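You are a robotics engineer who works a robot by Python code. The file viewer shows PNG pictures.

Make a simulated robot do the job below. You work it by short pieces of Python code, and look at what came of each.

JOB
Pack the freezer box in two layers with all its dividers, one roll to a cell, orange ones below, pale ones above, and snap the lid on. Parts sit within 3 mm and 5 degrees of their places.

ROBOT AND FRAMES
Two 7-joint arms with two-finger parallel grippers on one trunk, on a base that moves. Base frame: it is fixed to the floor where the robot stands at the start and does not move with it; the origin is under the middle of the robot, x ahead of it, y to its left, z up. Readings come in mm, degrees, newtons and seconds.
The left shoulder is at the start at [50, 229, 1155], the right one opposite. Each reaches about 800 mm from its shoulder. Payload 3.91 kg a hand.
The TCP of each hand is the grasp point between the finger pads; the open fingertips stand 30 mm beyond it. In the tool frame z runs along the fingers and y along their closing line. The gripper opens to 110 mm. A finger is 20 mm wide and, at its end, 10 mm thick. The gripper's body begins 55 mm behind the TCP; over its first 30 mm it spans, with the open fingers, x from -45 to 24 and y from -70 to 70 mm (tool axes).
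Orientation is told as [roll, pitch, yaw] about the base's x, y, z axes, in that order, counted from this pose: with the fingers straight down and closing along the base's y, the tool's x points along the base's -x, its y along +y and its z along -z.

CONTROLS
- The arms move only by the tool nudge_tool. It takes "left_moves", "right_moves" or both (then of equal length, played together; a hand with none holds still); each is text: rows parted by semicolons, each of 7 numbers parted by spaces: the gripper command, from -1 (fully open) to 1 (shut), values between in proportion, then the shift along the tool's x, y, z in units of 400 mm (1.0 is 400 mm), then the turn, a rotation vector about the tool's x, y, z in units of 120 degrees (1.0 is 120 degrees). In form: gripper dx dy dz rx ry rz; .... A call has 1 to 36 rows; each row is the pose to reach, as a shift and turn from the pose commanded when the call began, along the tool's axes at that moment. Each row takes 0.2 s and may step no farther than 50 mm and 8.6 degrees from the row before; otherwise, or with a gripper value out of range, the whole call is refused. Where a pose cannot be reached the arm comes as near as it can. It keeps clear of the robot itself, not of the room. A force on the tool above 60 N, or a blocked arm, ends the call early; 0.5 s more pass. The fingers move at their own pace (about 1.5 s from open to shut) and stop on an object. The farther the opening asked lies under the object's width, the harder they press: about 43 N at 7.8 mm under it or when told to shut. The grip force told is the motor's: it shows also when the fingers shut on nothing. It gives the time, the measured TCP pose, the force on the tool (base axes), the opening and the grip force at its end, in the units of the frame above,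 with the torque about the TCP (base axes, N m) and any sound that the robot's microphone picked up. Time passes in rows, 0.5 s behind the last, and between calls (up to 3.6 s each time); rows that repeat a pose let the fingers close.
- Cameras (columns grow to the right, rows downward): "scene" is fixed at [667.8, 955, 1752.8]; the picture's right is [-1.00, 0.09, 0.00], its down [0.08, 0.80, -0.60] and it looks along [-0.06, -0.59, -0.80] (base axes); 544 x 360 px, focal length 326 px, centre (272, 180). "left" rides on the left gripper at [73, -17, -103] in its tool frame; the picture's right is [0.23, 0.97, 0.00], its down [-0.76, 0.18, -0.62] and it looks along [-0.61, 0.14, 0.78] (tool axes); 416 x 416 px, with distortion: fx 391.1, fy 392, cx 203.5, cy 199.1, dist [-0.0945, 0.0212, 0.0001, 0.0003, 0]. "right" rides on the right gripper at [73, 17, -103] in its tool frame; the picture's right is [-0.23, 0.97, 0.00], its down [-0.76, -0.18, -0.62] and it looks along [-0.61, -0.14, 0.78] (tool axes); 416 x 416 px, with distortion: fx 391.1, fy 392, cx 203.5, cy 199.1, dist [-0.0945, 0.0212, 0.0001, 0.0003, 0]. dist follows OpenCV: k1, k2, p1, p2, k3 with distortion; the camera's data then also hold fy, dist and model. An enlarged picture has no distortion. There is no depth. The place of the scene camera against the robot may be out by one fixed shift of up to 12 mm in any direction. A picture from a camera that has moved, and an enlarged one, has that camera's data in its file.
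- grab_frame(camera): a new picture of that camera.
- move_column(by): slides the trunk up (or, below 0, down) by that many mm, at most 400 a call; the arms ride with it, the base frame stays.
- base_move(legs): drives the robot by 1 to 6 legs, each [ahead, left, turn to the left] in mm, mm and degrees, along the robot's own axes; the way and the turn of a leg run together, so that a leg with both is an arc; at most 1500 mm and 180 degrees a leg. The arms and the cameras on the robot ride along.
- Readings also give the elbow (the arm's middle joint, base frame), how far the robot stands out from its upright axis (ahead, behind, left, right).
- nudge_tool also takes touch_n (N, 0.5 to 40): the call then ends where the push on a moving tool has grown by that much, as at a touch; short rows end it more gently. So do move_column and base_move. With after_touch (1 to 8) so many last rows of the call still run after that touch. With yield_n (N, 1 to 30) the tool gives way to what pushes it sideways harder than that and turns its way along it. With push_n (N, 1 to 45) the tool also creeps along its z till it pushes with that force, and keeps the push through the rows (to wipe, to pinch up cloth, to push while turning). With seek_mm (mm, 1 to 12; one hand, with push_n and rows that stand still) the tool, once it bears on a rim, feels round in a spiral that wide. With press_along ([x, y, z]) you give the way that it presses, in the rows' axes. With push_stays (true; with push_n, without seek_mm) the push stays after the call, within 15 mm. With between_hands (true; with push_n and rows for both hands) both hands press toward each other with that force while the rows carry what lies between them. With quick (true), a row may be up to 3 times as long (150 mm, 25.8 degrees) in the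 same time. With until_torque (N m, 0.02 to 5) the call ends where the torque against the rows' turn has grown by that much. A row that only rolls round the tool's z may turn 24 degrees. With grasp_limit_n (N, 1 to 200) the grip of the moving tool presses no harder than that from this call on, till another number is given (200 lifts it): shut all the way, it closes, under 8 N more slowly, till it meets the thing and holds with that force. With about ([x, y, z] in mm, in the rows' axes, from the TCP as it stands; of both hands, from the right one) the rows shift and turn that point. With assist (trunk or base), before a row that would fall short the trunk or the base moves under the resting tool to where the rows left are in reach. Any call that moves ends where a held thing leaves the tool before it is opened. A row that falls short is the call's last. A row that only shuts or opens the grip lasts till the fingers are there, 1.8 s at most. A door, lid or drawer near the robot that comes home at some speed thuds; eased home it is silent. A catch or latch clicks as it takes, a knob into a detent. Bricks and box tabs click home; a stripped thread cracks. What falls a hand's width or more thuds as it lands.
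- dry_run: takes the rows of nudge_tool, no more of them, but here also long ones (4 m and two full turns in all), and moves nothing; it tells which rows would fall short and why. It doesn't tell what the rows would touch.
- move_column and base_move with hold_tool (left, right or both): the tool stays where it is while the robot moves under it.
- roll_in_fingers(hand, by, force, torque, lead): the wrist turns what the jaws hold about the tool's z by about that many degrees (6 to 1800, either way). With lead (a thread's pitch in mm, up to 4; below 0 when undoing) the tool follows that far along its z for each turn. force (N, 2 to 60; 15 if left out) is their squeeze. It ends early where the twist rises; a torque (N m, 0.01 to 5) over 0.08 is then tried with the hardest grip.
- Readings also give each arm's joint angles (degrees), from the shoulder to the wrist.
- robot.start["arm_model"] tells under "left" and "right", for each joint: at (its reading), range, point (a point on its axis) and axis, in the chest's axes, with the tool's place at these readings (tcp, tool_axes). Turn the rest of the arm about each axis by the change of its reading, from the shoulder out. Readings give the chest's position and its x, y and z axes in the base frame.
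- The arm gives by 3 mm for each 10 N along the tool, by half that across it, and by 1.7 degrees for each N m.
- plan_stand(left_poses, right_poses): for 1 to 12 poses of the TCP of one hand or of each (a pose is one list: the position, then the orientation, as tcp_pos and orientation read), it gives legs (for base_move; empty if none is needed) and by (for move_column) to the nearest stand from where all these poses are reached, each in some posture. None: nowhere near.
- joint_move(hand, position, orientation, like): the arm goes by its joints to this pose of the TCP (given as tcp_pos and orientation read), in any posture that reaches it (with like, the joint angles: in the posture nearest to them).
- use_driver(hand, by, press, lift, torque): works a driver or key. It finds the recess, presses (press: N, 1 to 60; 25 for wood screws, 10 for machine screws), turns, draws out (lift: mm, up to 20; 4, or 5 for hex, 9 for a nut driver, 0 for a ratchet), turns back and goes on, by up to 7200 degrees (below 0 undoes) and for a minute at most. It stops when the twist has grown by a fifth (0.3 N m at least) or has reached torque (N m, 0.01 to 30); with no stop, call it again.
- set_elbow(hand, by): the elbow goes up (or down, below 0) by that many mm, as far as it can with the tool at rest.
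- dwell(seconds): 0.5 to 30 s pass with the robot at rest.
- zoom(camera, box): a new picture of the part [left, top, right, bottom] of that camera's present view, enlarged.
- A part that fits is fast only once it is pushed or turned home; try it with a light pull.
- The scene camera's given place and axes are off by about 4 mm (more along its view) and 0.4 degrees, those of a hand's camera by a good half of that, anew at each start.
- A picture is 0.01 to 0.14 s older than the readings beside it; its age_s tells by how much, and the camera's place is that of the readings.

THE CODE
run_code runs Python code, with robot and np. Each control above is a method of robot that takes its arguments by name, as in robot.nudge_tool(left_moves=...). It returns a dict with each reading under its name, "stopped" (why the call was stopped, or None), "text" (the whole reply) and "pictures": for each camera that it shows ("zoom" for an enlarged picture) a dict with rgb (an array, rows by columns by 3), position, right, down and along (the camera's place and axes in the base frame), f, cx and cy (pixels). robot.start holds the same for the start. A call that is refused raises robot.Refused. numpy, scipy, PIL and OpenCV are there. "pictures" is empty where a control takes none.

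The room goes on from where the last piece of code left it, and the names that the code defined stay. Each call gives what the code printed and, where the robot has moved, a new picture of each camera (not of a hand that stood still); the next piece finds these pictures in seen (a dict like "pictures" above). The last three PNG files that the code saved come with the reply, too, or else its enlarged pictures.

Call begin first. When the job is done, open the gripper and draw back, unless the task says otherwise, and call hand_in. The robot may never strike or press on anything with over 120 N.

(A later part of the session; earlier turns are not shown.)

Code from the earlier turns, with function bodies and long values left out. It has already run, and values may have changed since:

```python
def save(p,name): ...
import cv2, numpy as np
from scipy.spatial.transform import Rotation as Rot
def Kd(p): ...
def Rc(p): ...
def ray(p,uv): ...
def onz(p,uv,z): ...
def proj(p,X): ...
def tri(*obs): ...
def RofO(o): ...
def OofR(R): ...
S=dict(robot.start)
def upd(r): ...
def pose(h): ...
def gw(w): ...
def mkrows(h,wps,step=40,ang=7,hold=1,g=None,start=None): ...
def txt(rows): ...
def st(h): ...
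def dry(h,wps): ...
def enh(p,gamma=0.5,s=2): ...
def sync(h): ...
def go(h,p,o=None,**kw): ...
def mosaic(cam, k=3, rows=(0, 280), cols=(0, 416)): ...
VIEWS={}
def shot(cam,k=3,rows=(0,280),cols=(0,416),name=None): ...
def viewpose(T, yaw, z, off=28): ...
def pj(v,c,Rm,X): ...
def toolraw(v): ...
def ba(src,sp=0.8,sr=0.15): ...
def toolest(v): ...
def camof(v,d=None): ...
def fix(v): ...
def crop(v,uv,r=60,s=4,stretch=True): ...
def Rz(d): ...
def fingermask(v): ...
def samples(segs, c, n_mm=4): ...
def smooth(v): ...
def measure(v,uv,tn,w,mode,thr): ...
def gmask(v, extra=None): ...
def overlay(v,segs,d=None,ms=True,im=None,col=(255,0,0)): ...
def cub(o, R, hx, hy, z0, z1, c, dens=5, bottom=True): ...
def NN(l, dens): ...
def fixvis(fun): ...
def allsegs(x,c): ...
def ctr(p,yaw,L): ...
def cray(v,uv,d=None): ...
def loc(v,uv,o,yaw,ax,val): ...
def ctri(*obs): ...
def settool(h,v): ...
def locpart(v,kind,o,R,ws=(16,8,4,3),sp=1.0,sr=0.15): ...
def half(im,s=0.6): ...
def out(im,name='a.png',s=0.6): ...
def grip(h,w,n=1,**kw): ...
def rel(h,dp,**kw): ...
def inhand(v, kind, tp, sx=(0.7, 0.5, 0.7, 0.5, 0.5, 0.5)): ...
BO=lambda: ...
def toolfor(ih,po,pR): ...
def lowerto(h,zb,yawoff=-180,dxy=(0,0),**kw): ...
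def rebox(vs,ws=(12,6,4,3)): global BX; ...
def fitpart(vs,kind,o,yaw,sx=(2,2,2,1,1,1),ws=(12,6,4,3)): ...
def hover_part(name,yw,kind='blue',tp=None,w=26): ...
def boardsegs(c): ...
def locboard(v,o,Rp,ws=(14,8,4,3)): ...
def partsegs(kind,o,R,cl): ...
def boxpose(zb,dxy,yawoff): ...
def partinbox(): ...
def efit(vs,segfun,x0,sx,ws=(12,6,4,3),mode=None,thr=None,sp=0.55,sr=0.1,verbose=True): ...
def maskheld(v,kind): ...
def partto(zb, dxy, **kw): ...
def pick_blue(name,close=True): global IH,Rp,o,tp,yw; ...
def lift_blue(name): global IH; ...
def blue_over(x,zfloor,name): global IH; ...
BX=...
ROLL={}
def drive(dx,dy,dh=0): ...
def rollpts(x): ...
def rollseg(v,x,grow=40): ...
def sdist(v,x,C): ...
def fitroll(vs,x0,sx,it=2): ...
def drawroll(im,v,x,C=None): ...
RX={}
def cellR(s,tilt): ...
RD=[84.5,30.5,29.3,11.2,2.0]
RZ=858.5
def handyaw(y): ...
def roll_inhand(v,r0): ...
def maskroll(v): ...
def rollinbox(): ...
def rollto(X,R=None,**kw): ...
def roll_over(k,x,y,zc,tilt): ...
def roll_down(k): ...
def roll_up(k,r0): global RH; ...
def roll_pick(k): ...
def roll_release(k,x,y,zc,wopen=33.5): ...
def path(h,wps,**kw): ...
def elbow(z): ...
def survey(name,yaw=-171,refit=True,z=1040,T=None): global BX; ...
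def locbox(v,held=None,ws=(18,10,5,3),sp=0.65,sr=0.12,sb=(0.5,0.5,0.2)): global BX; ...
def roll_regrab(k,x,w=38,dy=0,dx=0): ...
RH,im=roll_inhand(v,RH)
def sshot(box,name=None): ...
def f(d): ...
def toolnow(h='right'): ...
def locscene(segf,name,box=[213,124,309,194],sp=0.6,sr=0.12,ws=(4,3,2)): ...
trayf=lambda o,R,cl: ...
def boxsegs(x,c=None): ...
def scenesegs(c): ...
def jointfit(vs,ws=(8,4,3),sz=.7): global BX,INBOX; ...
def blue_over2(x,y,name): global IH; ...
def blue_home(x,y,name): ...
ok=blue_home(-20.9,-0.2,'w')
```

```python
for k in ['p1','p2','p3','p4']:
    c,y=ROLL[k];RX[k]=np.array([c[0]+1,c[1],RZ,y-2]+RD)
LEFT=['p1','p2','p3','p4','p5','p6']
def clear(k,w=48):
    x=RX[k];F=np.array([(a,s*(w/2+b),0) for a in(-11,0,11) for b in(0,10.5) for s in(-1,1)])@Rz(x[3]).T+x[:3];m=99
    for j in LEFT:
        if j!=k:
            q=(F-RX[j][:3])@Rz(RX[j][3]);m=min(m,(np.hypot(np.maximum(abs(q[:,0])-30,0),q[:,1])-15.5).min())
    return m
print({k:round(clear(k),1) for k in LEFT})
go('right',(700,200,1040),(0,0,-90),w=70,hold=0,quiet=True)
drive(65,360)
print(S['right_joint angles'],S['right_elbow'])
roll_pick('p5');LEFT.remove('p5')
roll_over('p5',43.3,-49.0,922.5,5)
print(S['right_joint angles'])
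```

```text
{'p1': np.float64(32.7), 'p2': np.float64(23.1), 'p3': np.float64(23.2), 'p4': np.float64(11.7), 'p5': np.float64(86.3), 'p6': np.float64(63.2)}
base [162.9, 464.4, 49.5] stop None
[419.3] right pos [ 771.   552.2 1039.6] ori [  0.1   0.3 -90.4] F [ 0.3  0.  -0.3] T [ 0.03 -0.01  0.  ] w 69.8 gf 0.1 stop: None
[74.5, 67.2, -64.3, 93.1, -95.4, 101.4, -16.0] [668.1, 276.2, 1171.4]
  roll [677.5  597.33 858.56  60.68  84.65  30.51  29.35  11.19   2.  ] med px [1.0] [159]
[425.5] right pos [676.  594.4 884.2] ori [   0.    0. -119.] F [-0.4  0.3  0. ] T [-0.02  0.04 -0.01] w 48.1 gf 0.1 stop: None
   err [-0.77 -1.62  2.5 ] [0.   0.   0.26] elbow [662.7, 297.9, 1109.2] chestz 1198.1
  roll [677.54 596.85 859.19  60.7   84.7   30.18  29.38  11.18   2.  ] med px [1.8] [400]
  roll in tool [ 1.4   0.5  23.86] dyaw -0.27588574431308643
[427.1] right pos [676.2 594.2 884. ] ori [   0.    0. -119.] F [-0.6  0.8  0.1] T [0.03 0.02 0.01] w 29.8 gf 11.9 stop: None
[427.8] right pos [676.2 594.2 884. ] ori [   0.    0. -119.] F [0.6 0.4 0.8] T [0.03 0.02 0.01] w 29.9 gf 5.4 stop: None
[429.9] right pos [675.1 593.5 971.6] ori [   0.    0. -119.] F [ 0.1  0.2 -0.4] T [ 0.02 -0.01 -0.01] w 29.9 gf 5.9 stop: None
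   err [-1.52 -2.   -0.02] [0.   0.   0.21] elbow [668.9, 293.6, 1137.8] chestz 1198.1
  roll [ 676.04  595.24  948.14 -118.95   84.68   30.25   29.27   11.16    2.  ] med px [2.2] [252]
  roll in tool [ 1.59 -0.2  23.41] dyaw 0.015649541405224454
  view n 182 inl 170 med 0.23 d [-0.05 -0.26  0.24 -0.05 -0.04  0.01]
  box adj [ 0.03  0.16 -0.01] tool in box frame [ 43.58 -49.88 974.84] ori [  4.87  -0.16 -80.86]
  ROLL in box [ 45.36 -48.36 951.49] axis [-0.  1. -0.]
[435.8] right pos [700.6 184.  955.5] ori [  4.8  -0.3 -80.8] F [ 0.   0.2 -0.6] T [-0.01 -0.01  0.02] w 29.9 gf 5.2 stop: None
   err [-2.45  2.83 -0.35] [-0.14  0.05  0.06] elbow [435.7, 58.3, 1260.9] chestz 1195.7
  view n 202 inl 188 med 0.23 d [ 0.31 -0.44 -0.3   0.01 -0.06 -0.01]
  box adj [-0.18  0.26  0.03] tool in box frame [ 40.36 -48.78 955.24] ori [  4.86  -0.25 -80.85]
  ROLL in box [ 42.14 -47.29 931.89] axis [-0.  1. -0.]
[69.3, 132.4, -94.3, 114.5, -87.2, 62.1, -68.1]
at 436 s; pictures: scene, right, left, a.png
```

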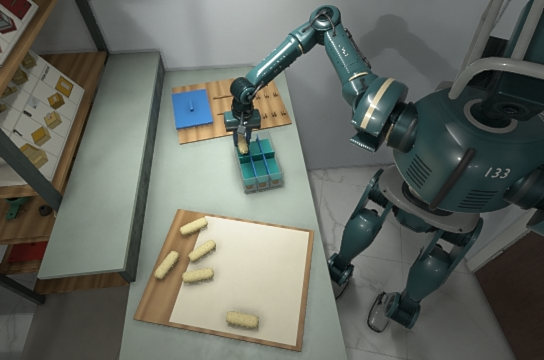

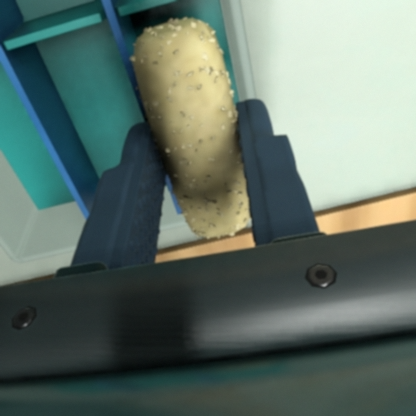

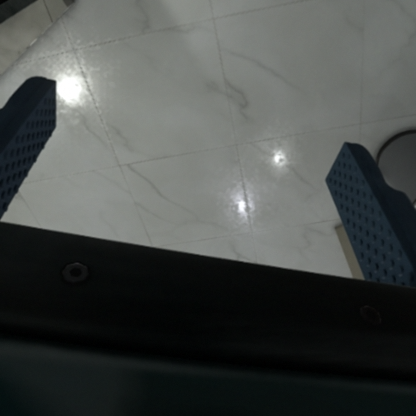

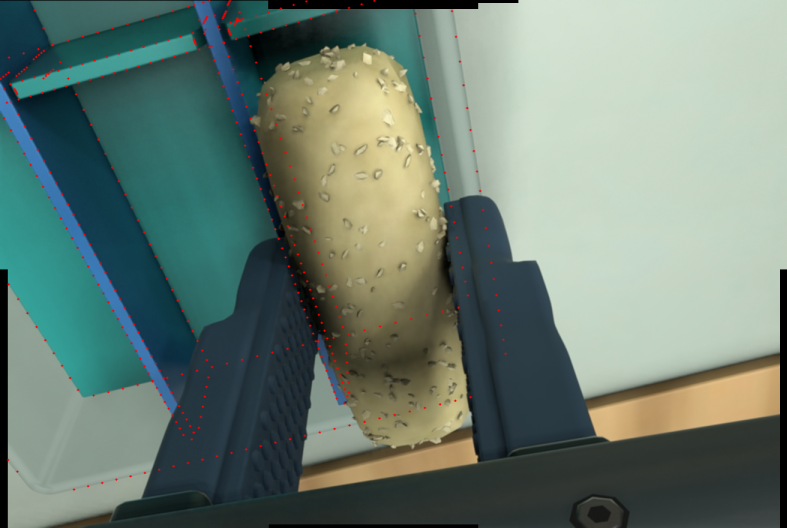

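```python
roll_release('p5',43.3,-48.8,922,wopen=34)
go('right',(760,380,1010),(0,0,-50),w=70,hold=0,quiet=True)
roll_pick('p6');LEFT.remove('p6')
roll_over('p6',43.3,47.8,922.5,5)
print(S['right_joint angles'])
```

```text
[437.6] right pos [703.4 178.6 946.9] ori [  4.9  -0.2 -80.8] F [-0.1 -0.2  0.3] T [ 0.03 -0.02  0.  ] w 29.9 gf 5.4 stop: stopped in row 6 (right hand): the force on the tool changed by as much as was asked; the commanded pose now lies on the row's line, as far along as the tool got
   err [ 0.54 -3.09  1.55] [ 0.05 -0.03  0.05] elbow [440.7, 60.6, 1259.2] chestz 1195.7
[438.5] right pos [703.3 178.6 946.9] ori [  4.9  -0.2 -80.8] F [-0.5  0.4 -0.1] T [0.01 0.   0.01] w 33.7 gf 0.1 stop: None
[439.6] right pos [702.  178.3 961.2] ori [  5.   -0.2 -80.8] F [-0.4 -0.8 -0.4] T [-0.01  0.01 -0.01] w 33.7 gf 0.2 stop: None
   err [-0.21 -0.16  0.35] [ 0.02 -0.1   0.  ] elbow [434.2, 58.1, 1267.5] chestz 1195.7
[440.9] right pos [ 700.3  179.  1016.5] ori [  4.9  -0.2 -80.8] F [-0.5 -0.5 -0.7] T [-0.02  0.   -0.01] w 33.7 gf 0.1 stop: None
   err [-1.91  0.54  0.65] [0. 0. 0.] elbow [414.9, 59.5, 1276.8] chestz 1195.5
  roll [725.   732.47 858.55 164.78  84.65  30.42  29.37  11.19   2.  ] med px [1.0] [158]
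[450.2] right pos [726.8 730.5 881.3] ori [  0.1   0.1 -15.2] F [0.  0.5 0.3] T [-0.03  0.    0.  ] w 47.6 gf 0.0 stop: None
   err [ 0.36 -1.58 -0.4 ] [0.1  0.06 0.02] elbow [653.1, 439.4, 1098.8] chestz 1195.7
  roll [724.85 732.27 859.   165.08  84.66  30.24  29.35  11.18   2.  ] med px [1.6] [409]
  roll in tool [ 3.21 -0.88 22.07] dyaw 0.33816346889665283
[451.8] right pos [726.7 730.6 881.3] ori [  0.1   0.1 -15.2] F [-0.3 -0.1 -0.4] T [-0.03  0.    0.  ] w 29.7 gf 4.6 stop: None
[452.5] right pos [726.7 730.6 881.3] ori [  0.2   0.1 -15.2] F [-0.4  0.  -0.3] T [ 0.01 -0.02  0.01] w 29.7 gf 4.6 stop: None
[454.6] right pos [726.1 732.3 972.4] ori [  0.1   0.1 -15.2] F [ 0.  -0.2 -1.1] T [-0.01 -0.02 -0.01] w 29.7 gf 4.5 stop: None
   err [-0.3  -0.14  0.7 ] [0.06 0.05 0.01] elbow [663.6, 438.5, 1132.8] chestz 1195.7
  roll [723.63 734.38 950.99 -15.13  84.67  30.13  29.34  11.16   2.  ] med px [1.6] [255]
  roll in tool [ 3.15 -0.48 21.93] dyaw 0.13184284649881306
  view n 151 inl 141 med 0.2 d [ 0.65 -0.25 -0.6   0.05 -0.01  0.01]
  box adj [-0.39  0.15  0.04] tool in box frame [ 43.22  46.3  970.24] ori [  4.79   0.29 -81.14]
  ROLL in box [ 44.6   49.55 948.37] axis [0.01 1.   0.01]
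[460.9] right pos [687.3 275.6 954.3] ori [  4.7   0.2 -81.1] F [-0.6 -0.9 -0.1] T [ 0.   -0.01 -0.01] w 29.7 gf 5.2 stop: None
   err [-0.49  0.04 -0.08] [-0.1   0.07  0.04] elbow [482.5, 76.0, 1275.5] chestz 1192.7
  view n 142 inl 133 med 0.16 d [ 0.22 -0.39 -0.26  0.04 -0.04  0.01]
  box adj [-0.13  0.23  0.01] tool in box frame [ 41.47  44.44 953.78] ori [  4.75   0.28 -81.11]
  ROLL in box [ 42.82  47.69 931.9 ] axis [0.01 1.   0.  ]
[60.4, 124.7, -85.5, 125.1, -91.1, 60.4, -47.2]
at 461 s; pictures: scene, right, c.png, a.png
```

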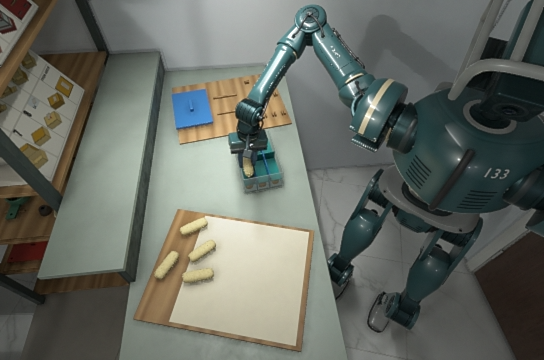

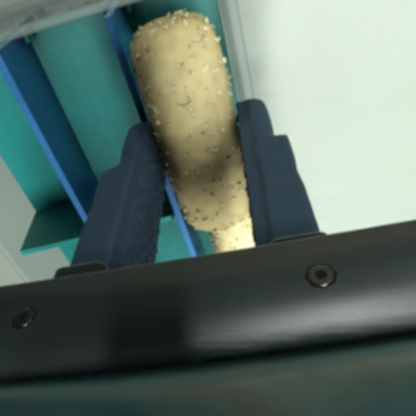

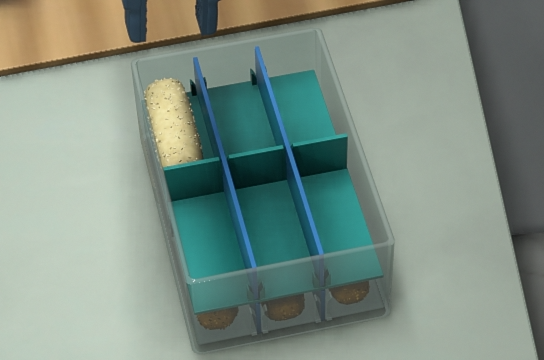

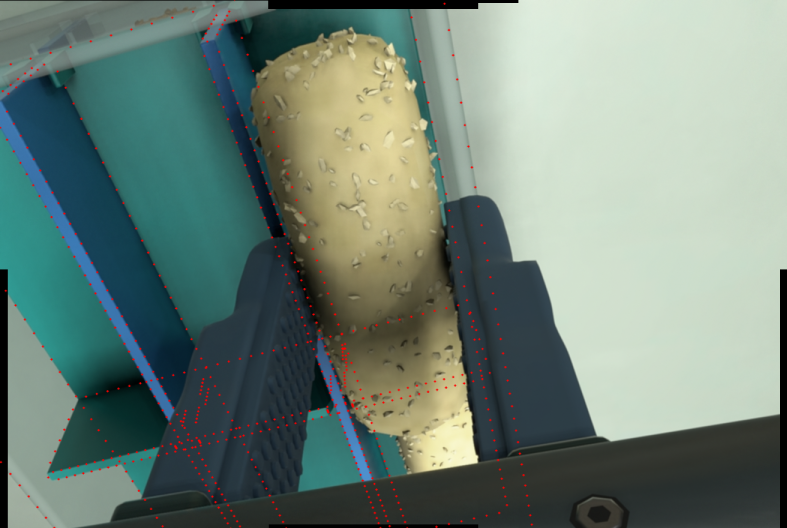

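```python
roll_release('p6',43.3,47.8,925,wopen=34)
go('right',(760,340,1010),(0,0,-110),w=70,hold=0,quiet=True)
print(handyaw(RX['p1'][3]))
roll_pick('p1');LEFT.remove('p1')
roll_over('p1',-42.3,-49.0,924,5)
print(S['right_joint angles'])
```

```text
[462.1] right pos [687.5 274.4 948. ] ori [  4.8   0.2 -81.1] F [-1.3  0.3  1.3] T [-0.01  0.03  0.  ] w 29.7 gf 4.2 stop: None
   err [-0.16 -1.4   1.12] [-0.07 -0.06  0.01] elbow [484.5, 77.9, 1272.1] chestz 1192.7
[463.3] right pos [687.3 274.4 948. ] ori [  5.3   0.1 -81.1] F [-0.2 -0.2  0. ] T [-0.03  0.02  0.  ] w 33.5 gf 0.1 stop: None
[464.6] right pos [685.6 272.8 961. ] ori [  5.3   0.1 -81.1] F [-0.4  0.6 -1.1] T [-0.03  0.   -0.01] w 33.5 gf 0.0 stop: None
   err [-0.92 -2.75  0.17] [-0.09 -0.57  0.01] elbow [477.7, 75.5, 1279.5] chestz 1192.7
[465.9] right pos [ 687.3  273.5 1014.8] ori [  5.3   0.1 -81.1] F [-0.2 -0.3  0.2] T [-0.02 -0.06  0.  ] w 33.5 gf 0.1 stop: None
   err [ 0.78 -2.05 -1.03] [-0.09 -0.57  0.01] elbow [458.4, 67.9, 1279.4] chestz 1195.5
-161.25555543928104
  roll [862.71 452.85 858.61  23.55  84.73  30.65  29.39  11.18   2.  ] med px [1.2] [159]
[474.0] right pos [861.  452.5 881.9] ori [   0.    -0.3 -156.3] F [-0.4 -0.2  0.4] T [-0.02 -0.01 -0.02] w 47.7 gf 0.0 stop: None
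   err [-0.34  0.25  0.2 ] [-0.1   0.22  0.14] elbow [651.2, 246.3, 1130.1] chestz 1193.7
  roll [862.46 452.81 859.93  23.36  84.83  30.13  29.41  11.16   2.  ] med px [2.4] [377]
  roll in tool [ 1.05  1.55 21.48] dyaw -0.3595310534597047
[475.6] right pos [860.9 452.2 881.9] ori [   0.    -0.3 -156.3] F [-0.5 -1.  -0.9] T [-0.01  0.01  0.01] w 30.0 gf 4.8 stop: None
[476.3] right pos [860.9 452.2 881.9] ori [   0.    -0.3 -156.3] F [-0.4 -0.3  0.4] T [ 0.02  0.02 -0.01] w 29.3 gf 4.1 stop: None
[478.6] right pos [860.7 452.6 973.2] ori [   0.    -0.3 -156.3] F [ 0.1 -0.3 -0.1] T [0.01 0.   0.03] w 29.3 gf 4.3 stop: None
   err [-0.21  0.18  1.28] [-0.08  0.19  0.11] elbow [654.3, 235.2, 1154.3] chestz 1193.7
  roll [ 862.18  453.72  952.41 -156.56   84.77   29.9    29.35   11.16    2.  ] med px [2.5] [222]
  roll in tool [ 1.28 -0.12 21.09] dyaw -0.259864084650161
  view n 120 inl 98 med 0.44 d [ 0.36  0.09 -0.52 -0.03  0.04 -0.01]
  box adj [-0.21 -0.05  0.01] tool in box frame [-37.8  -49.4  969.73] ori [ -5.22  -0.17 -80.79]
  ROLL in box [-39.84 -48.19 948.74] axis [-0.  1. -0.]
[484.2] right pos [619.9 168.3 956.2] ori [ -5.1  -0.2 -80.8] F [ 0.7  0.3 -0.3] T [-0.01  0.01  0.02] w 30.0 gf 4.4 stop: None
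   err [-1.54 -0.77  1.21] [-0.01 -0.13 -0.01] elbow [395.0, 58.5, 1284.0] chestz 1194.7
  view n 117 inl 90 med 0.35 d [-0.13  0.14 -0.66 -0.03  0.09  0.01]
  box adj [ 0.08 -0.08 -0.02] tool in box frame [-41.36 -49.78 955.21] ori [ -5.29  -0.17 -80.77]
  ROLL in box [-43.43 -48.57 934.22] axis [-0.  1. -0.]
[66.0, 140.6, -96.4, 122.7, -83.6, 66.9, -70.6]
at 484 s; pictures: scene, right, c.png, a.png
```

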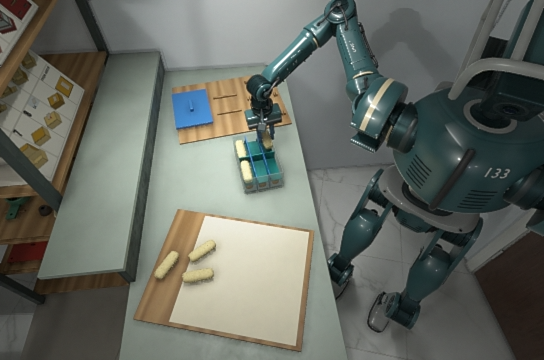

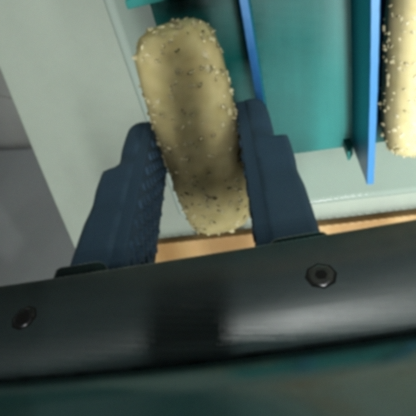

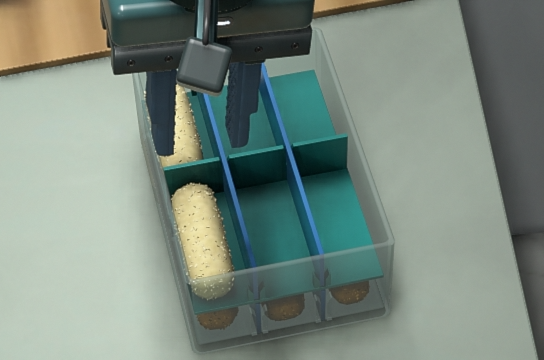

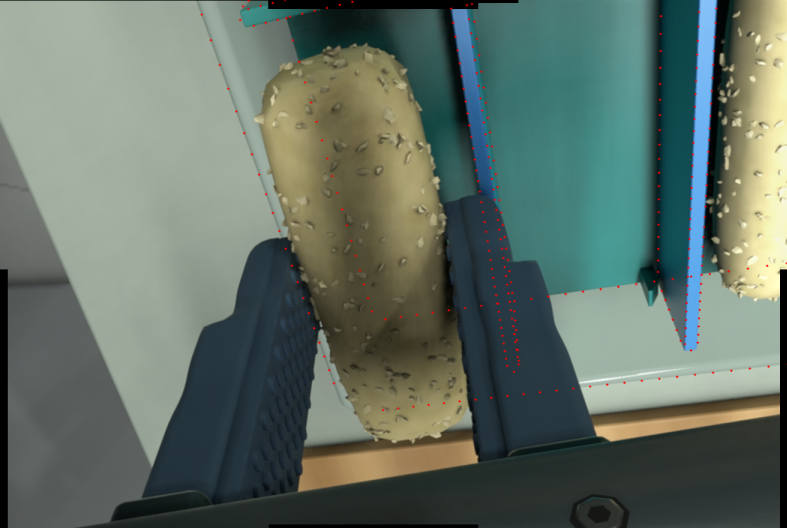

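```python
roll_release('p1',-42.3,-48.8,926,wopen=34)
go('right',(720,200,1015),(0,0,-90),w=70,hold=0,quiet=True)
go('right',(780,380,1010),(0,0,-120),w=70,hold=0,quiet=True)
roll_pick('p2');LEFT.remove('p2')
roll_over('p2',-42.3,47.8,924,5)
print(S['right_joint angles'])
```

```text
[485.6] right pos [621.3 168.5 947.6] ori [ -5.1  -0.2 -80.8] F [ 0.   0.4 -0.6] T [-0.02  0.   -0.05] w 29.8 gf 4.7 stop: None
   err [-0.19 -0.7   0.61] [ 0.   -0.2  -0.02] elbow [400.2, 57.8, 1282.7] chestz 1194.7
[486.8] right pos [621.3 168.5 947.6] ori [ -5.1  -0.2 -80.8] F [-0.8  0.1  0.4] T [-0.02  0.01  0.01] w 33.5 gf 0.0 stop: None
[488.1] right pos [620.1 168.9 962.2] ori [ -5.1  -0.2 -80.8] F [ 0.5 -0.3 -0.3] T [ 0.02 -0.02  0.  ] w 33.5 gf 0.1 stop: None
   err [-2.66 -0.54  1.27] [ 0.   -0.2  -0.02] elbow [398.8, 63.4, 1288.9] chestz 1194.7
[489.4] right pos [ 619.5  168.3 1018.4] ori [ -5.1  -0.2 -80.8] F [-0.3  0.4  0.7] T [-0.02 -0.01 -0.04] w 33.5 gf 0.0 stop: None
   err [-3.26 -1.14  2.47] [ 0.   -0.2  -0.02] elbow [372.8, 66.4, 1301.0] chestz 1194.7
  roll [835.09 534.6  858.56  34.45  84.68  30.42  29.36  11.18   2.  ] med px [0.9] [156]
[498.9] right pos [832.3 533.4 880.7] ori [  -0.4   -0.5 -145.5] F [ 0.4 -0.2  0.6] T [ 0.01 -0.02  0.02] w 48.6 gf 0.0 stop: None
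   err [-1.55 -0.35 -1.  ] [0.07 0.53 0.02] elbow [659.8, 289.7, 1106.9] chestz 1197.2
  roll [834.08 534.46 858.95  33.78  84.63  30.4   29.27  11.17   2.  ] med px [2.4] [397]
  roll in tool [ 1.7   0.56 22.38] dyaw -0.725040708165011
[501.1] right pos [832.3 533.8 880.7] ori [  -0.3   -0.4 -145.5] F [-0.1 -0.3 -0.7] T [-0.01  0.    0.  ] w 29.5 gf 4.9 stop: None
[501.8] right pos [832.3 533.8 880.7] ori [  -0.3   -0.4 -145.5] F [-1.1  0.4 -0.2] T [-0.02  0.    0.03] w 29.5 gf 5.5 stop: None
[504.0] right pos [832.9 532.2 970.6] ori [  -0.3   -0.3 -145.5] F [ 0.2 -0.6  0. ] T [-0.02  0.01 -0.01] w 29.5 gf 4.9 stop: None
   err [-0.9  -1.38 -0.92] [0.09 0.23 0.02] elbow [662.3, 283.6, 1133.4] chestz 1197.2
  roll [ 835.17  533.8   948.13 -145.55   84.72   30.1    29.29   11.15    2.  ] med px [2.4] [240]
  roll in tool [ 1.68 -0.24 22.13] dyaw -0.051518365087929396
  view n 132 inl 103 med 0.33 d [-0.13  0.19 -0.92 -0.02  0.05  0.  ]
  box adj [ 0.07 -0.11 -0.01] tool in box frame [-39.81  46.8  971.62] ori [ -5.31   0.26 -80.9 ]
  ROLL in box [-42.1   48.58 949.61] axis [0. 1. 0.]
[509.2] right pos [605.8 264.3 957.6] ori [ -5.3   0.3 -80.9] F [ 0.3 -0.4 -0.1] T [-0.05 -0.01 -0.03] w 29.5 gf 5.3 stop: None
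   err [-0.66  0.38  1.59] [ 0.04  0.   -0.  ] elbow [447.2, 73.7, 1298.7] chestz 1195.1
  view n 114 inl 94 med 0.39 d [ 0.14 -0.16 -0.99 -0.05  0.08  0.  ]
  box adj [-0.08  0.09 -0.01] tool in box frame [-40.3   47.27 956.36] ori [ -5.37   0.23 -80.92]
  ROLL in box [-42.61  49.04 934.36] axis [0. 1. 0.]
[57.4, 132.0, -87.6, 134.6, -85.7, 62.8, -48.6]
at 509 s; pictures: scene, right, c.png, a.png
```

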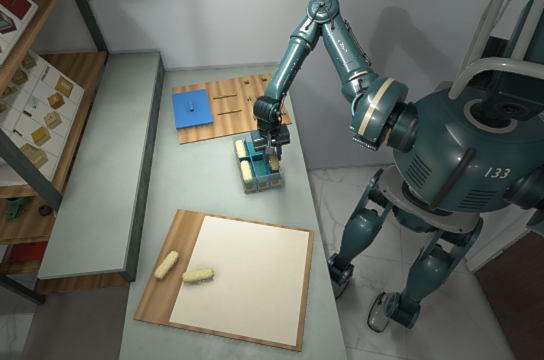

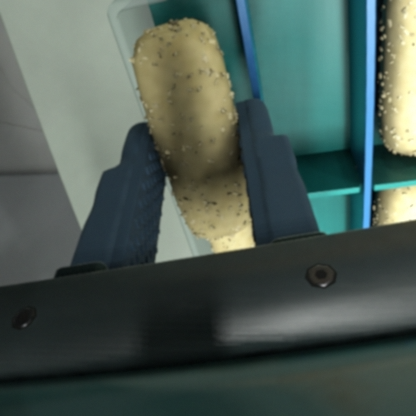

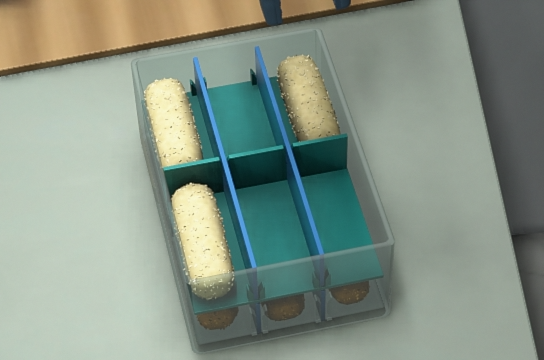

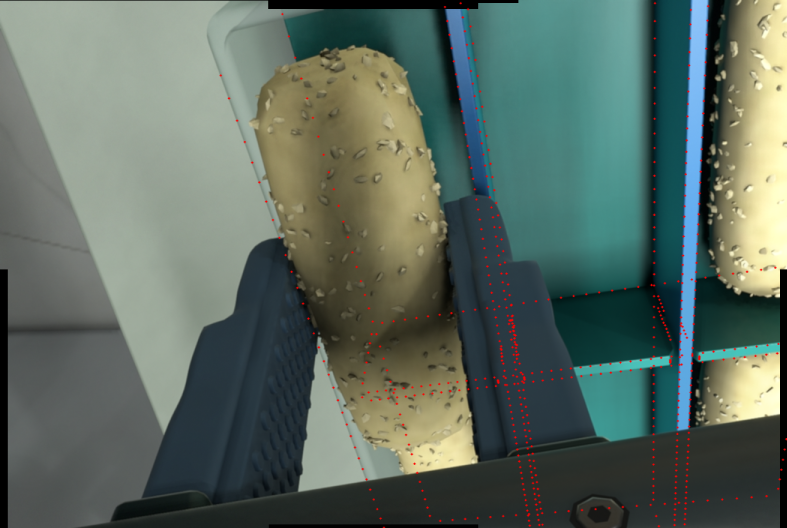

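```python
roll_release('p2',-42.3,47.9,925,wopen=34)
go('right',(720,290,1015),(0,0,-80),w=70,hold=0,quiet=True)
RX['p4'][3]=7
go('right',(780,430,1010),(0,0,-40),w=70,hold=0,quiet=True)
roll_pick('p4');LEFT.remove('p4')
roll_over('p4',1.2,-49.0,922,0)
print(S['right_joint angles'])
```

```text
[510.8] right pos [606.4 264.3 947.3] ori [ -5.3   0.2 -80.9] F [0.8 0.  0.4] T [-0.04  0.05 -0.03] w 29.5 gf 5.0 stop: stopped in row 6 (right hand): the force on the tool changed by as much as was asked; the commanded pose now lies on the row's line, as far along as the tool got
   err [0.01 0.16 0.29] [-0.02 -0.07  0.01] elbow [452.1, 72.7, 1294.4] chestz 1194.6
[512.0] right pos [606.4 264.3 947.4] ori [ -5.3   0.2 -80.9] F [-0.4  0.   0.1] T [-0.01  0.    0.02] w 33.7 gf 0.3 stop: None
[513.2] right pos [609.6 263.3 959.2] ori [ -5.1   0.2 -80.9] F [-0.5 -0.4 -0.9] T [ 0.    0.01 -0.01] w 33.7 gf 0.0 stop: None
   err [ 1.92 -1.16 -2.04] [ 0.03 -0.2  -0.  ] elbow [449.3, 74.9, 1299.1] chestz 1194.6
[514.7] right pos [ 607.3  263.7 1016.2] ori [ -5.1   0.3 -80.9] F [ 0.   0.1 -0.2] T [-0.03 -0.01  0.  ] w 33.7 gf 0.1 stop: None
   err [-0.38 -0.76 -0.04] [ 0.13 -0.18 -0.  ] elbow [423.4, 68.3, 1307.5] chestz 1194.1
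  roll [842.16 605.36 858.52   6.2   84.6   30.39  29.35  11.19   2.  ] med px [0.9] [160]
[524.0] right pos [843.4 605.7 880.1] ori [ 0.  -0.1  6.3] F [-0.8 -0.2  0.3] T [ 0.02 -0.02  0.01] w 47.2 gf 0.0 stop: None
   err [-0.25  0.18 -1.6 ] [ 0.01 -0.06  0.06] elbow [665.7, 364.2, 1098.1] chestz 1196.4
  roll [842.3  605.95 859.21   6.38  84.63  30.44  29.31  11.18   2.  ] med px [1.7] [386]
  roll in tool [ 1.95  0.04 20.96] dyaw 0.13186527404754145
[525.6] right pos [843.4 605.7 880.1] ori [ 0.  -0.1  6.3] F [ 0.7  1.2 -0.2] T [-0.03 -0.01  0.04] w 29.8 gf 6.5 stop: None
[526.3] right pos [843.4 605.7 880.1] ori [ 0.  -0.1  6.3] F [ 0.2 -0.9 -0.2] T [-0.02  0.01  0.01] w 29.8 gf 7.1 stop: None
[528.5] right pos [843.2 604.2 972. ] ori [ 0.  -0.1  6.3] F [ 0.4 -0.2 -1.4] T [0.04 0.   0.  ] w 29.8 gf 6.5 stop: None
   err [-0.36 -1.28  0.68] [ 0.01 -0.05  0.05] elbow [674.8, 357.1, 1129.3] chestz 1196.4
  roll [841.2  603.9  950.89   6.27  84.65  30.21  29.31  11.16   2.  ] med px [2.0] [231]
  roll in tool [ 2.07 -0.51 20.8 ] dyaw 0.0003046070393821765
  view n 151 inl 132 med 0.32 d [-0.21 -0.29 -0.83 -0.02  0.06 -0.  ]
  box adj [0.12 0.17 0.03] tool in box frame [  1.5  -49.97 968.52] ori [ -0.05   0.21 -81.04]
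  ROLL in box [  0.98 -47.82 947.72] axis [0. 1. 0.]
[534.5] right pos [661.7 174.6 952.1] ori [  0.    0.2 -81. ] F [ 0.   0.6 -0.3] T [ 0.01 -0.02 -0.01] w 29.8 gf 6.7 stop: None
   err [-1.51 -0.32 -0.7 ] [-0.   -0.05  0.04] elbow [431.1, 71.0, 1305.2] chestz 1195.1
  view n 154 inl 117 med 0.41 d [ 0.37 -0.29 -0.57 -0.04  0.05 -0.01]
  box adj [-0.22  0.17  0.  ] tool in box frame [  1.26 -51.15 952.37] ori [ -0.08   0.2  -81.03]
  ROLL in box [  0.73 -49.   931.57] axis [0. 1. 0.]
[58.2, 135.8, -93.3, 118.1, -80.3, 57.0, -70.8]
at 535 s; pictures: scene, right, c.png, a.png
```

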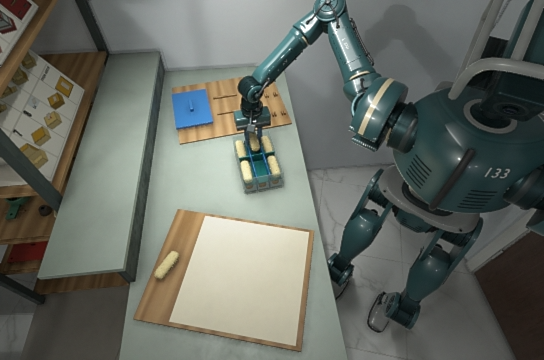

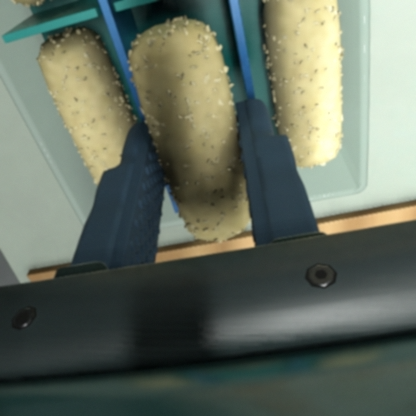

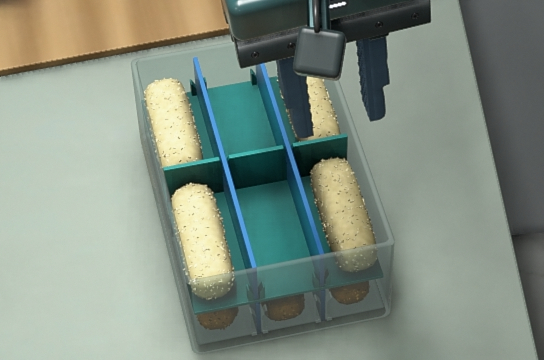

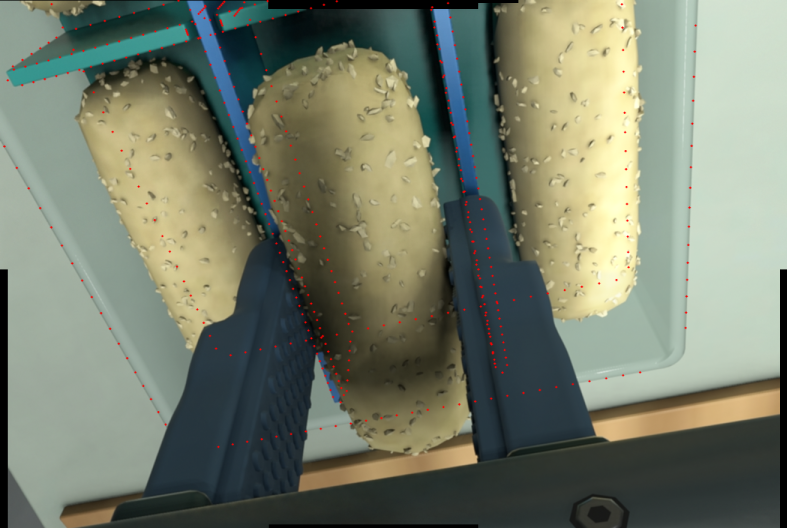

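```python
roll_release('p4',1.2,-48.9,923,wopen=34)
go('right',(730,220,1015),(0,0,-90),w=70,hold=0,quiet=True)
go('right',(800,380,1010),(0,0,-115),w=70,hold=0,quiet=True)
drive(0,170)
RX['p3'][3]=58
roll_pick('p3');LEFT.remove('p3')
go('right',(800,600,1005),(0,0,-100),hold=0,step=25,quiet=True)
drive(0,-300)
v=shot('right',name='p3_l2');RH,im=roll_inhand(v,RH)
roll_over('p3',1.2,47.8,922,0)
print(S['right_joint angles'])
```

```text
[535.9] right pos [664.2 173.2 944.5] ori [  0.    0.2 -81.1] F [ 0.5  0.  -0.6] T [-0.03  0.   -0.02] w 29.8 gf 6.6 stop: None
   err [ 1.21 -2.    0.7 ] [ 0.01 -0.08 -0.08] elbow [434.4, 69.4, 1298.4] chestz 1195.1
[537.1] right pos [664.2 173.2 944.5] ori [  0.    0.2 -81.1] F [-0.2 -0.5 -0.3] T [ 0.04  0.02 -0.01] w 33.4 gf 0.0 stop: None
[538.2] right pos [663.6 175.4 959.8] ori [  0.1   0.2 -81. ] F [ 0.1 -0.6  0.5] T [ 0.   -0.01  0.01] w 33.4 gf 0.2 stop: None
   err [0.59 0.25 2.  ] [ 0.03 -0.18  0.02] elbow [428.0, 71.0, 1308.1] chestz 1195.1
[539.5] right pos [ 662.5  175.  1011.8] ori [  0.    0.2 -81. ] F [ 0.3  0.5 -0.2] T [0.02 0.01 0.04] w 33.4 gf 0.0 stop: None
   err [-0.51 -0.15 -1.  ] [ 0.01 -0.08  0.02] elbow [407.9, 75.9, 1319.9] chestz 1195.3
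base [166.8, 633.9, 48.9] stop None
[544.0] right pos [ 799.8  541.3 1010.5] ori [  -0.1   -0.3 -115.4] F [0.8 0.3 0. ] T [ 0.02 -0.02  0.  ] w 70.0 gf 0.1 stop: None
  roll [931.81 569.79 858.58  55.94  84.69  30.58  29.38  11.18   2.  ] med px [1.0] [160]
[550.5] right pos [930.1 568.4 884. ] ori [   0.3   -0.2 -124.1] F [ 0.7  0.  -0.1] T [0.02 0.03 0.02] w 47.5 gf 0.1 stop: None
   err [-0.87 -0.15  2.3 ] [-0.28 -0.13 -0.01] elbow [659.3, 447.9, 1102.1] chestz 1194.8
  roll [931.33 569.18 859.52  56.13  84.74  30.29  29.36  11.15   2.  ] med px [1.5] [389]
  roll in tool [ 0.63 -0.14 24.14] dyaw 0.22006265324750984
[552.1] right pos [931.1 566.7 882.4] ori [   0.3   -0.2 -124.1] F [ 0.4  0.3 -1. ] T [-0.02  0.03  0.  ] w 29.5 gf 4.1 stop: None
[552.8] right pos [931.1 566.7 882.4] ori [   0.3   -0.2 -124.1] F [ 0.  -0.8  0.8] T [-0.05 -0.02  0.02] w 29.5 gf 4.5 stop: None
[554.9] right pos [931.1 567.8 968.8] ori [   0.3   -0.2 -124.1] F [-0.2  0.4 -0.8] T [ 0.02  0.   -0.02] w 29.5 gf 4.7 stop: None
   err [ 0.1  -0.46 -3.04] [-0.22 -0.1  -0.01] elbow [661.5, 435.5, 1131.1] chestz 1194.8
  roll [ 931.03  568.85  945.99 -124.23   84.64   30.3    29.31   11.17    2.  ] med px [1.8] [238]
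  roll in tool [ 0.76 -0.41 23.44] dyaw -0.049785438119783976
base [167.0, 335.0, 49.0] stop None
[559.3] right pos [ 800.8  296.  1005. ] ori [   0.1    0.  -100.2] F [ 0.6  0.2 -0.9] T [ 0.02 -0.01 -0.01] w 29.5 gf 3.9 stop: None
  roll [ 801.07  297.15  981.48 -100.25   84.6    30.24   29.29   11.17    2.  ] med px [1.8] [238]
  roll in tool [ 0.6  -0.52 23.78] dyaw -0.055525354815173955
  view n 112 inl 80 med 0.42 d [-0.23  0.3  -0.05  0.04  0.05  0.02]
  box adj [ 0.13 -0.18 -0.06] tool in box frame [  1.7   48.47 973.23] ori [ -0.18   0.28 -80.66]
  ROLL in box [  1.1   49.19 949.45] axis [-0.  1.  0.]
[563.5] right pos [647.6 269.4 954.9] ori [ -0.1   0.2 -80.7] F [ 0.8  0.1 -0.5] T [ 0.02 -0.01  0.  ] w 29.5 gf 4.8 stop: None
   err [ 0.05 -2.51 -0.88] [-0.06 -0.09 -0.04] elbow [581.8, -1.2, 1260.8] chestz 1195.6
  view n 139 inl 104 med 0.44 d [0.15 0.55 0.63 0.03 0.07 0.01]
  box adj [-0.09 -0.32 -0.  ] tool in box frame [  2.18  46.35 955.34] ori [ -0.18   0.2  -80.63]
  ROLL in box [  1.58  47.03 931.56] axis [-0.  1.  0.]
[34.5, 106.1, -53.5, 132.4, -91.9, 67.9, -19.2]
at 564 s; pictures: scene, right, left, c.png, a.png
```

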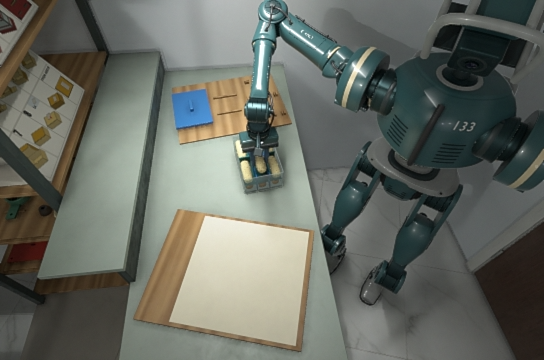

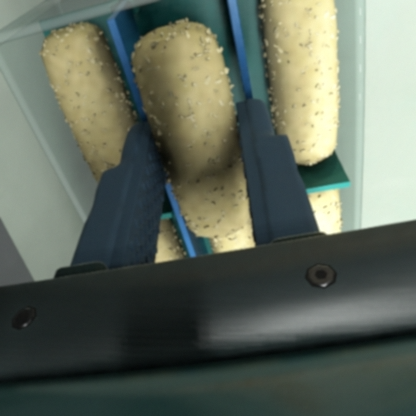

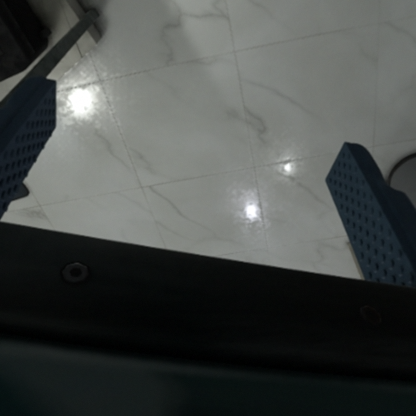

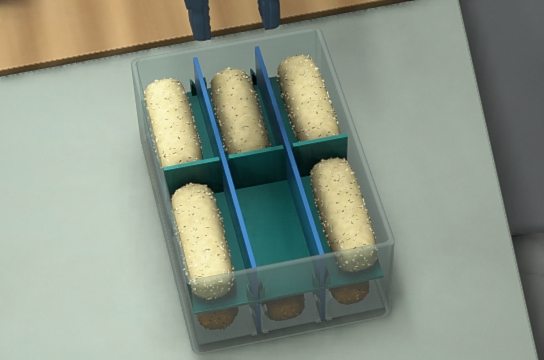

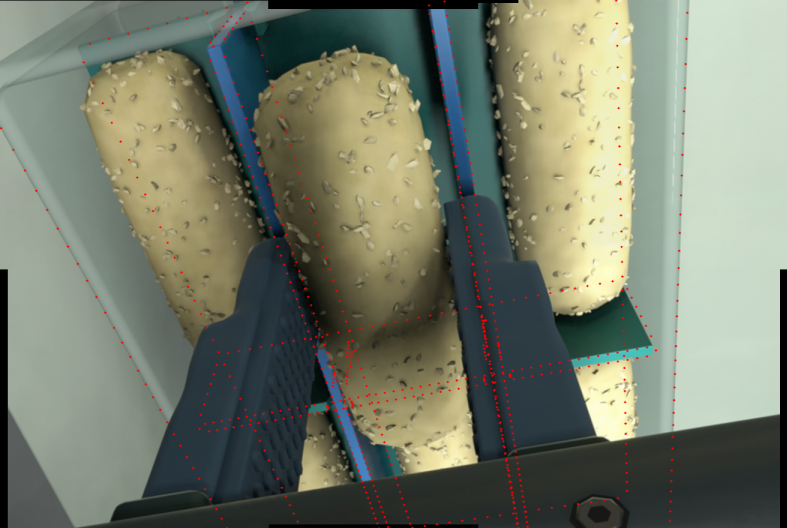

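```python
roll_release('p3',1.2,47.6,920.5,wopen=34)
go('right',(720,420,1050),(0,0,-120),hold=0,quiet=True)
drive(-4,-260)
go('right',viewpose(BO()+[-5,0,885],-171,1050),(0,0,-171),w=110,hold=3,ang=8,quiet=True)
va=shot('right',name='s8')
go('right',viewpose(BO()+[0,5,885],-81,1065),(0,0,-81),hold=3,ang=8,quiet=True)
v=shot('right',name='s9')
jointfit([va,v]);out(np.vstack([va['rgb'],v['rgb']]),s=0.55)
```

```text
[565.1] right pos [647.3 268.4 944.3] ori [ -0.1   0.2 -80.7] F [ 0.   0.2 -0.6] T [ 0.03 -0.01  0.01] w 29.5 gf 4.6 stop: None
   err [-0.2  -3.02  0.02] [ 0.02 -0.08 -0.07] elbow [583.9, 1.5, 1253.9] chestz 1195.6
[566.3] right pos [647.3 268.5 944.3] ori [ -0.1   0.2 -80.7] F [-0.1 -0.5 -1.1] T [-0.01  0.01  0.  ] w 33.6 gf 0.1 stop: None
[567.4] right pos [647.1 269.9 958.6] ori [ -0.1   0.3 -80.7] F [ 0.3  0.1 -1.1] T [-0.03 -0.01  0.  ] w 33.6 gf 0.2 stop: None
   err [-0.45 -1.48  0.32] [ 0.12 -0.06 -0.07] elbow [579.2, -0.9, 1258.3] chestz 1195.6
[568.7] right pos [ 645.4  270.2 1014.4] ori [ -0.1   0.2 -80.7] F [-0.6  0.2 -0.1] T [ 0.    0.03 -0.01] w 33.6 gf 0.1 stop: None
   err [-2.15 -1.18  1.12] [ 0.02 -0.08 -0.07] elbow [563.5, -12.9, 1271.7] chestz 1197.3
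base [160.9, 71.7, 48.6] stop None
[572.8] right pos [ 710.1  157.1 1048.6] ori [   0.5   -0.2 -120.2] F [ 0.6  1.1 -0.5] T [0.   0.01 0.03] w 33.6 gf 0.0 stop: None
  view n 595 inl 474 med 0.22 d [0.31 0.46 1.16 0.04 0.16 0.01]
  view n 717 inl 611 med 0.21 d [-0.33 -0.49 -0.86  0.02 -0.04 -0.04]
box [653.5  225.26   8.99 914.83]
tray [  1.06  -1.24 880.17] [ 0.06 -0.11  0.06]
blue [ 23.03  -0.27 883.47] [-0.71  0.15 90.08]
blue [-22.68   0.07 878.65] [ 3.42  0.12 90.09]
at 578 s; pictures: scene, right, left, c.png, a.png
```

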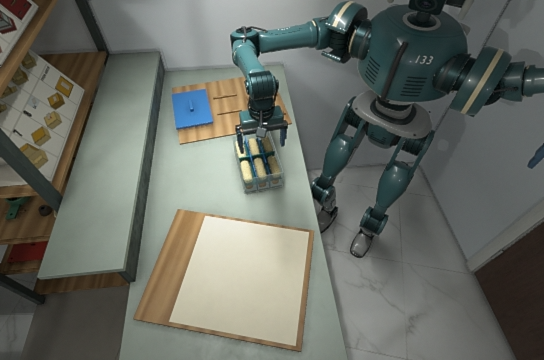

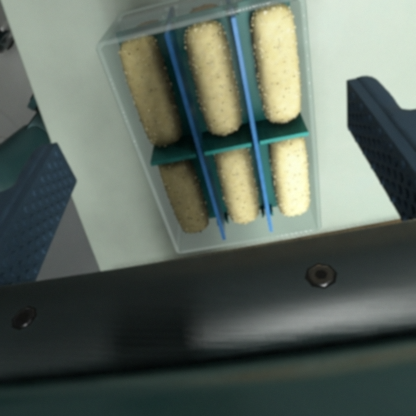

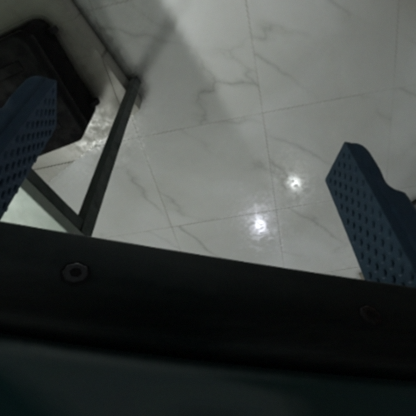

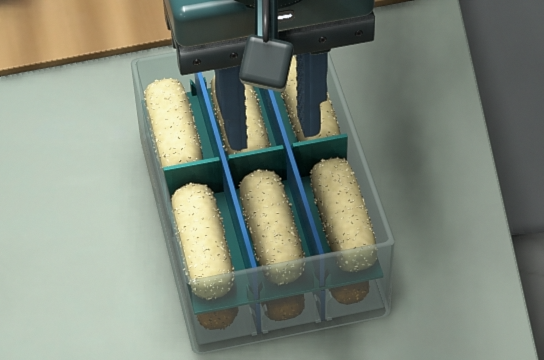

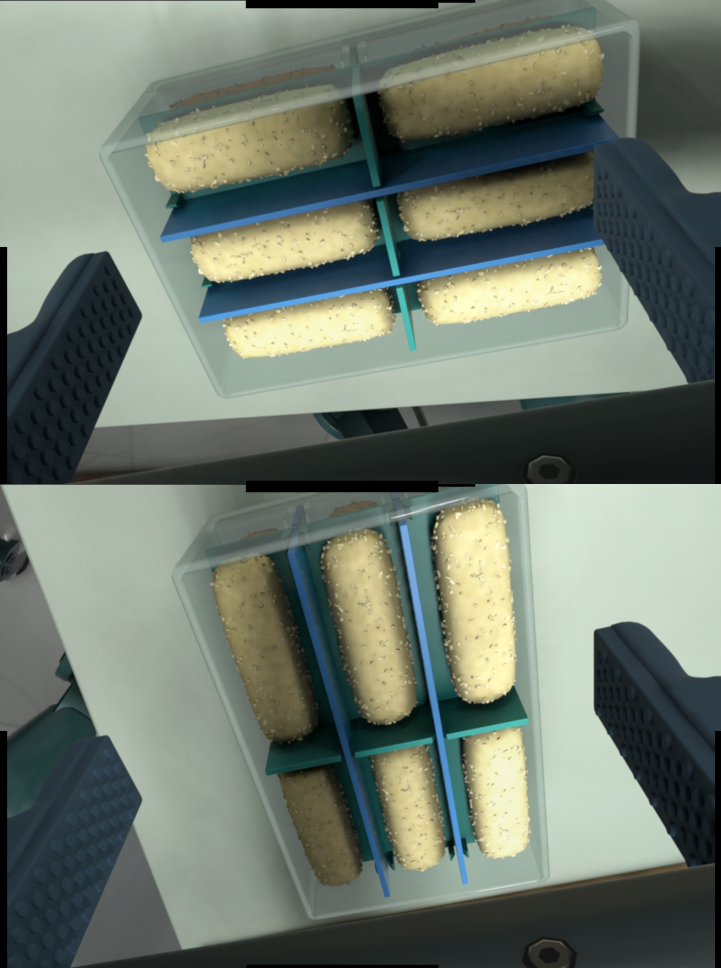

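```python
INBOX=[('tray',np.array([0.95,-0.7,879.5]),np.eye(3)),('blue',np.array([22.9,-1.0,879.9]),Rz(90)),('blue',np.array([-20.45,-1.0,880.0]),Rz(90))]
BX[:4]=[653.8,224.6,9.05,915.2]
_ps2=partsegs
def partsegs(kind,o,R,cl):
    sg=_ps2(kind,o,R,cl)
    return [s for s in sg if min((R.T@(s[0]-o))[2],(R.T@(s[1]-o))[2])>30] if TOPONLY else sg
TOPONLY=True
for v in (VIEWS['s8'],VIEWS['s9']):
    v.pop('tool',None);v.pop('d',None);locbox(v,ws=(14,8,4,3),sb=(.1,.1,.05))
def jointfit2(vs,ws=(3,3,2),sz=1.5):
    global BX,INBOX
    n=len(INBOX);B0=Rz(BX[2]);o0=BO()
    def fun(x,c):
        bx=BX.copy();bx[:4]+=x[:4];B=Rz(bx[2]);ob=np.array([bx[0],bx[1],0]);sg=boxsegs(bx,c)
        for i,(k,o,R) in enumerate(INBOX):
            d=x[4+6*i:10+6*i];cl=(B0@R).T@(c-(o0+B0@o))
            sg=sg+partsegs(k,ob+B@(o+d[:3]),B@R@Rot.from_rotvec(np.radians(d[3:])).as_matrix(),cl)
        return sg
    x=efit(vs,fun,np.zeros(4+6*n),[1,1,.5,.2]+[1.5,1.5,sz,.05,.5,.5]*n,ws=ws)
    BX=BX.copy();BX[:4]+=x[:4];print('box',BX[:4])
    INBOX=[(k,o+x[4+6*i:7+6*i],R@Rot.from_rotvec(np.radians(x[7+6*i:10+6*i])).as_matrix()) for i,(k,o,R) in enumerate(INBOX)]
    for k,o,R in INBOX: print(k,o,Rot.from_matrix(R).as_euler('xyz',degrees=True))
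jointfit2([VIEWS['s8'],VIEWS['s9']])
ims=[overlay(v,scenesegs(camof(v)[0])) for v in (VIEWS['s8'],VIEWS['s9'])]
out(ims[0][150:700,250:1200],'a.png',s=1);out(ims[1][:800,300:1050],'b.png',s=1)
settool('right',VIEWS['s9'])
```

```text
view n 477 inl 448 med 0.16 d [-1.05  0.01  0.18  0.11  0.08  0.02]
  box adj [ 0.02 -0.   -0.  ] tool in box frame [  63.84    1.44 1050.43] ori [   0.08   -0.19 -170.86]
  view n 488 inl 460 med 0.26 d [ 0.26  0.01 -0.35  0.05  0.08 -0.05]
  box adj [-0.01 -0.    0.01] tool in box frame [   0.91   83.31 1066.85] ori [ -0.09   0.04 -81.02]
  view n 474 inl 466 med 0.14 d [-0.18  0.09 -0.48  0.    0.02 -0.02]
  view n 487 inl 479 med 0.18 d [ 0.09 -0.06 -0.12  0.02 -0.01  0.02]
box [654.09 224.5    8.99 915.27]
tray [  0.96  -0.42 879.58] [-0.   -0.04  0.04]
blue [ 22.76  -1.   880.02] [ 0.    0.06 90.1 ]
blue [-20.48  -0.96 880.25] [ 0.    0.12 90.12]
at 578 s; pictures: a.png, b.png
```

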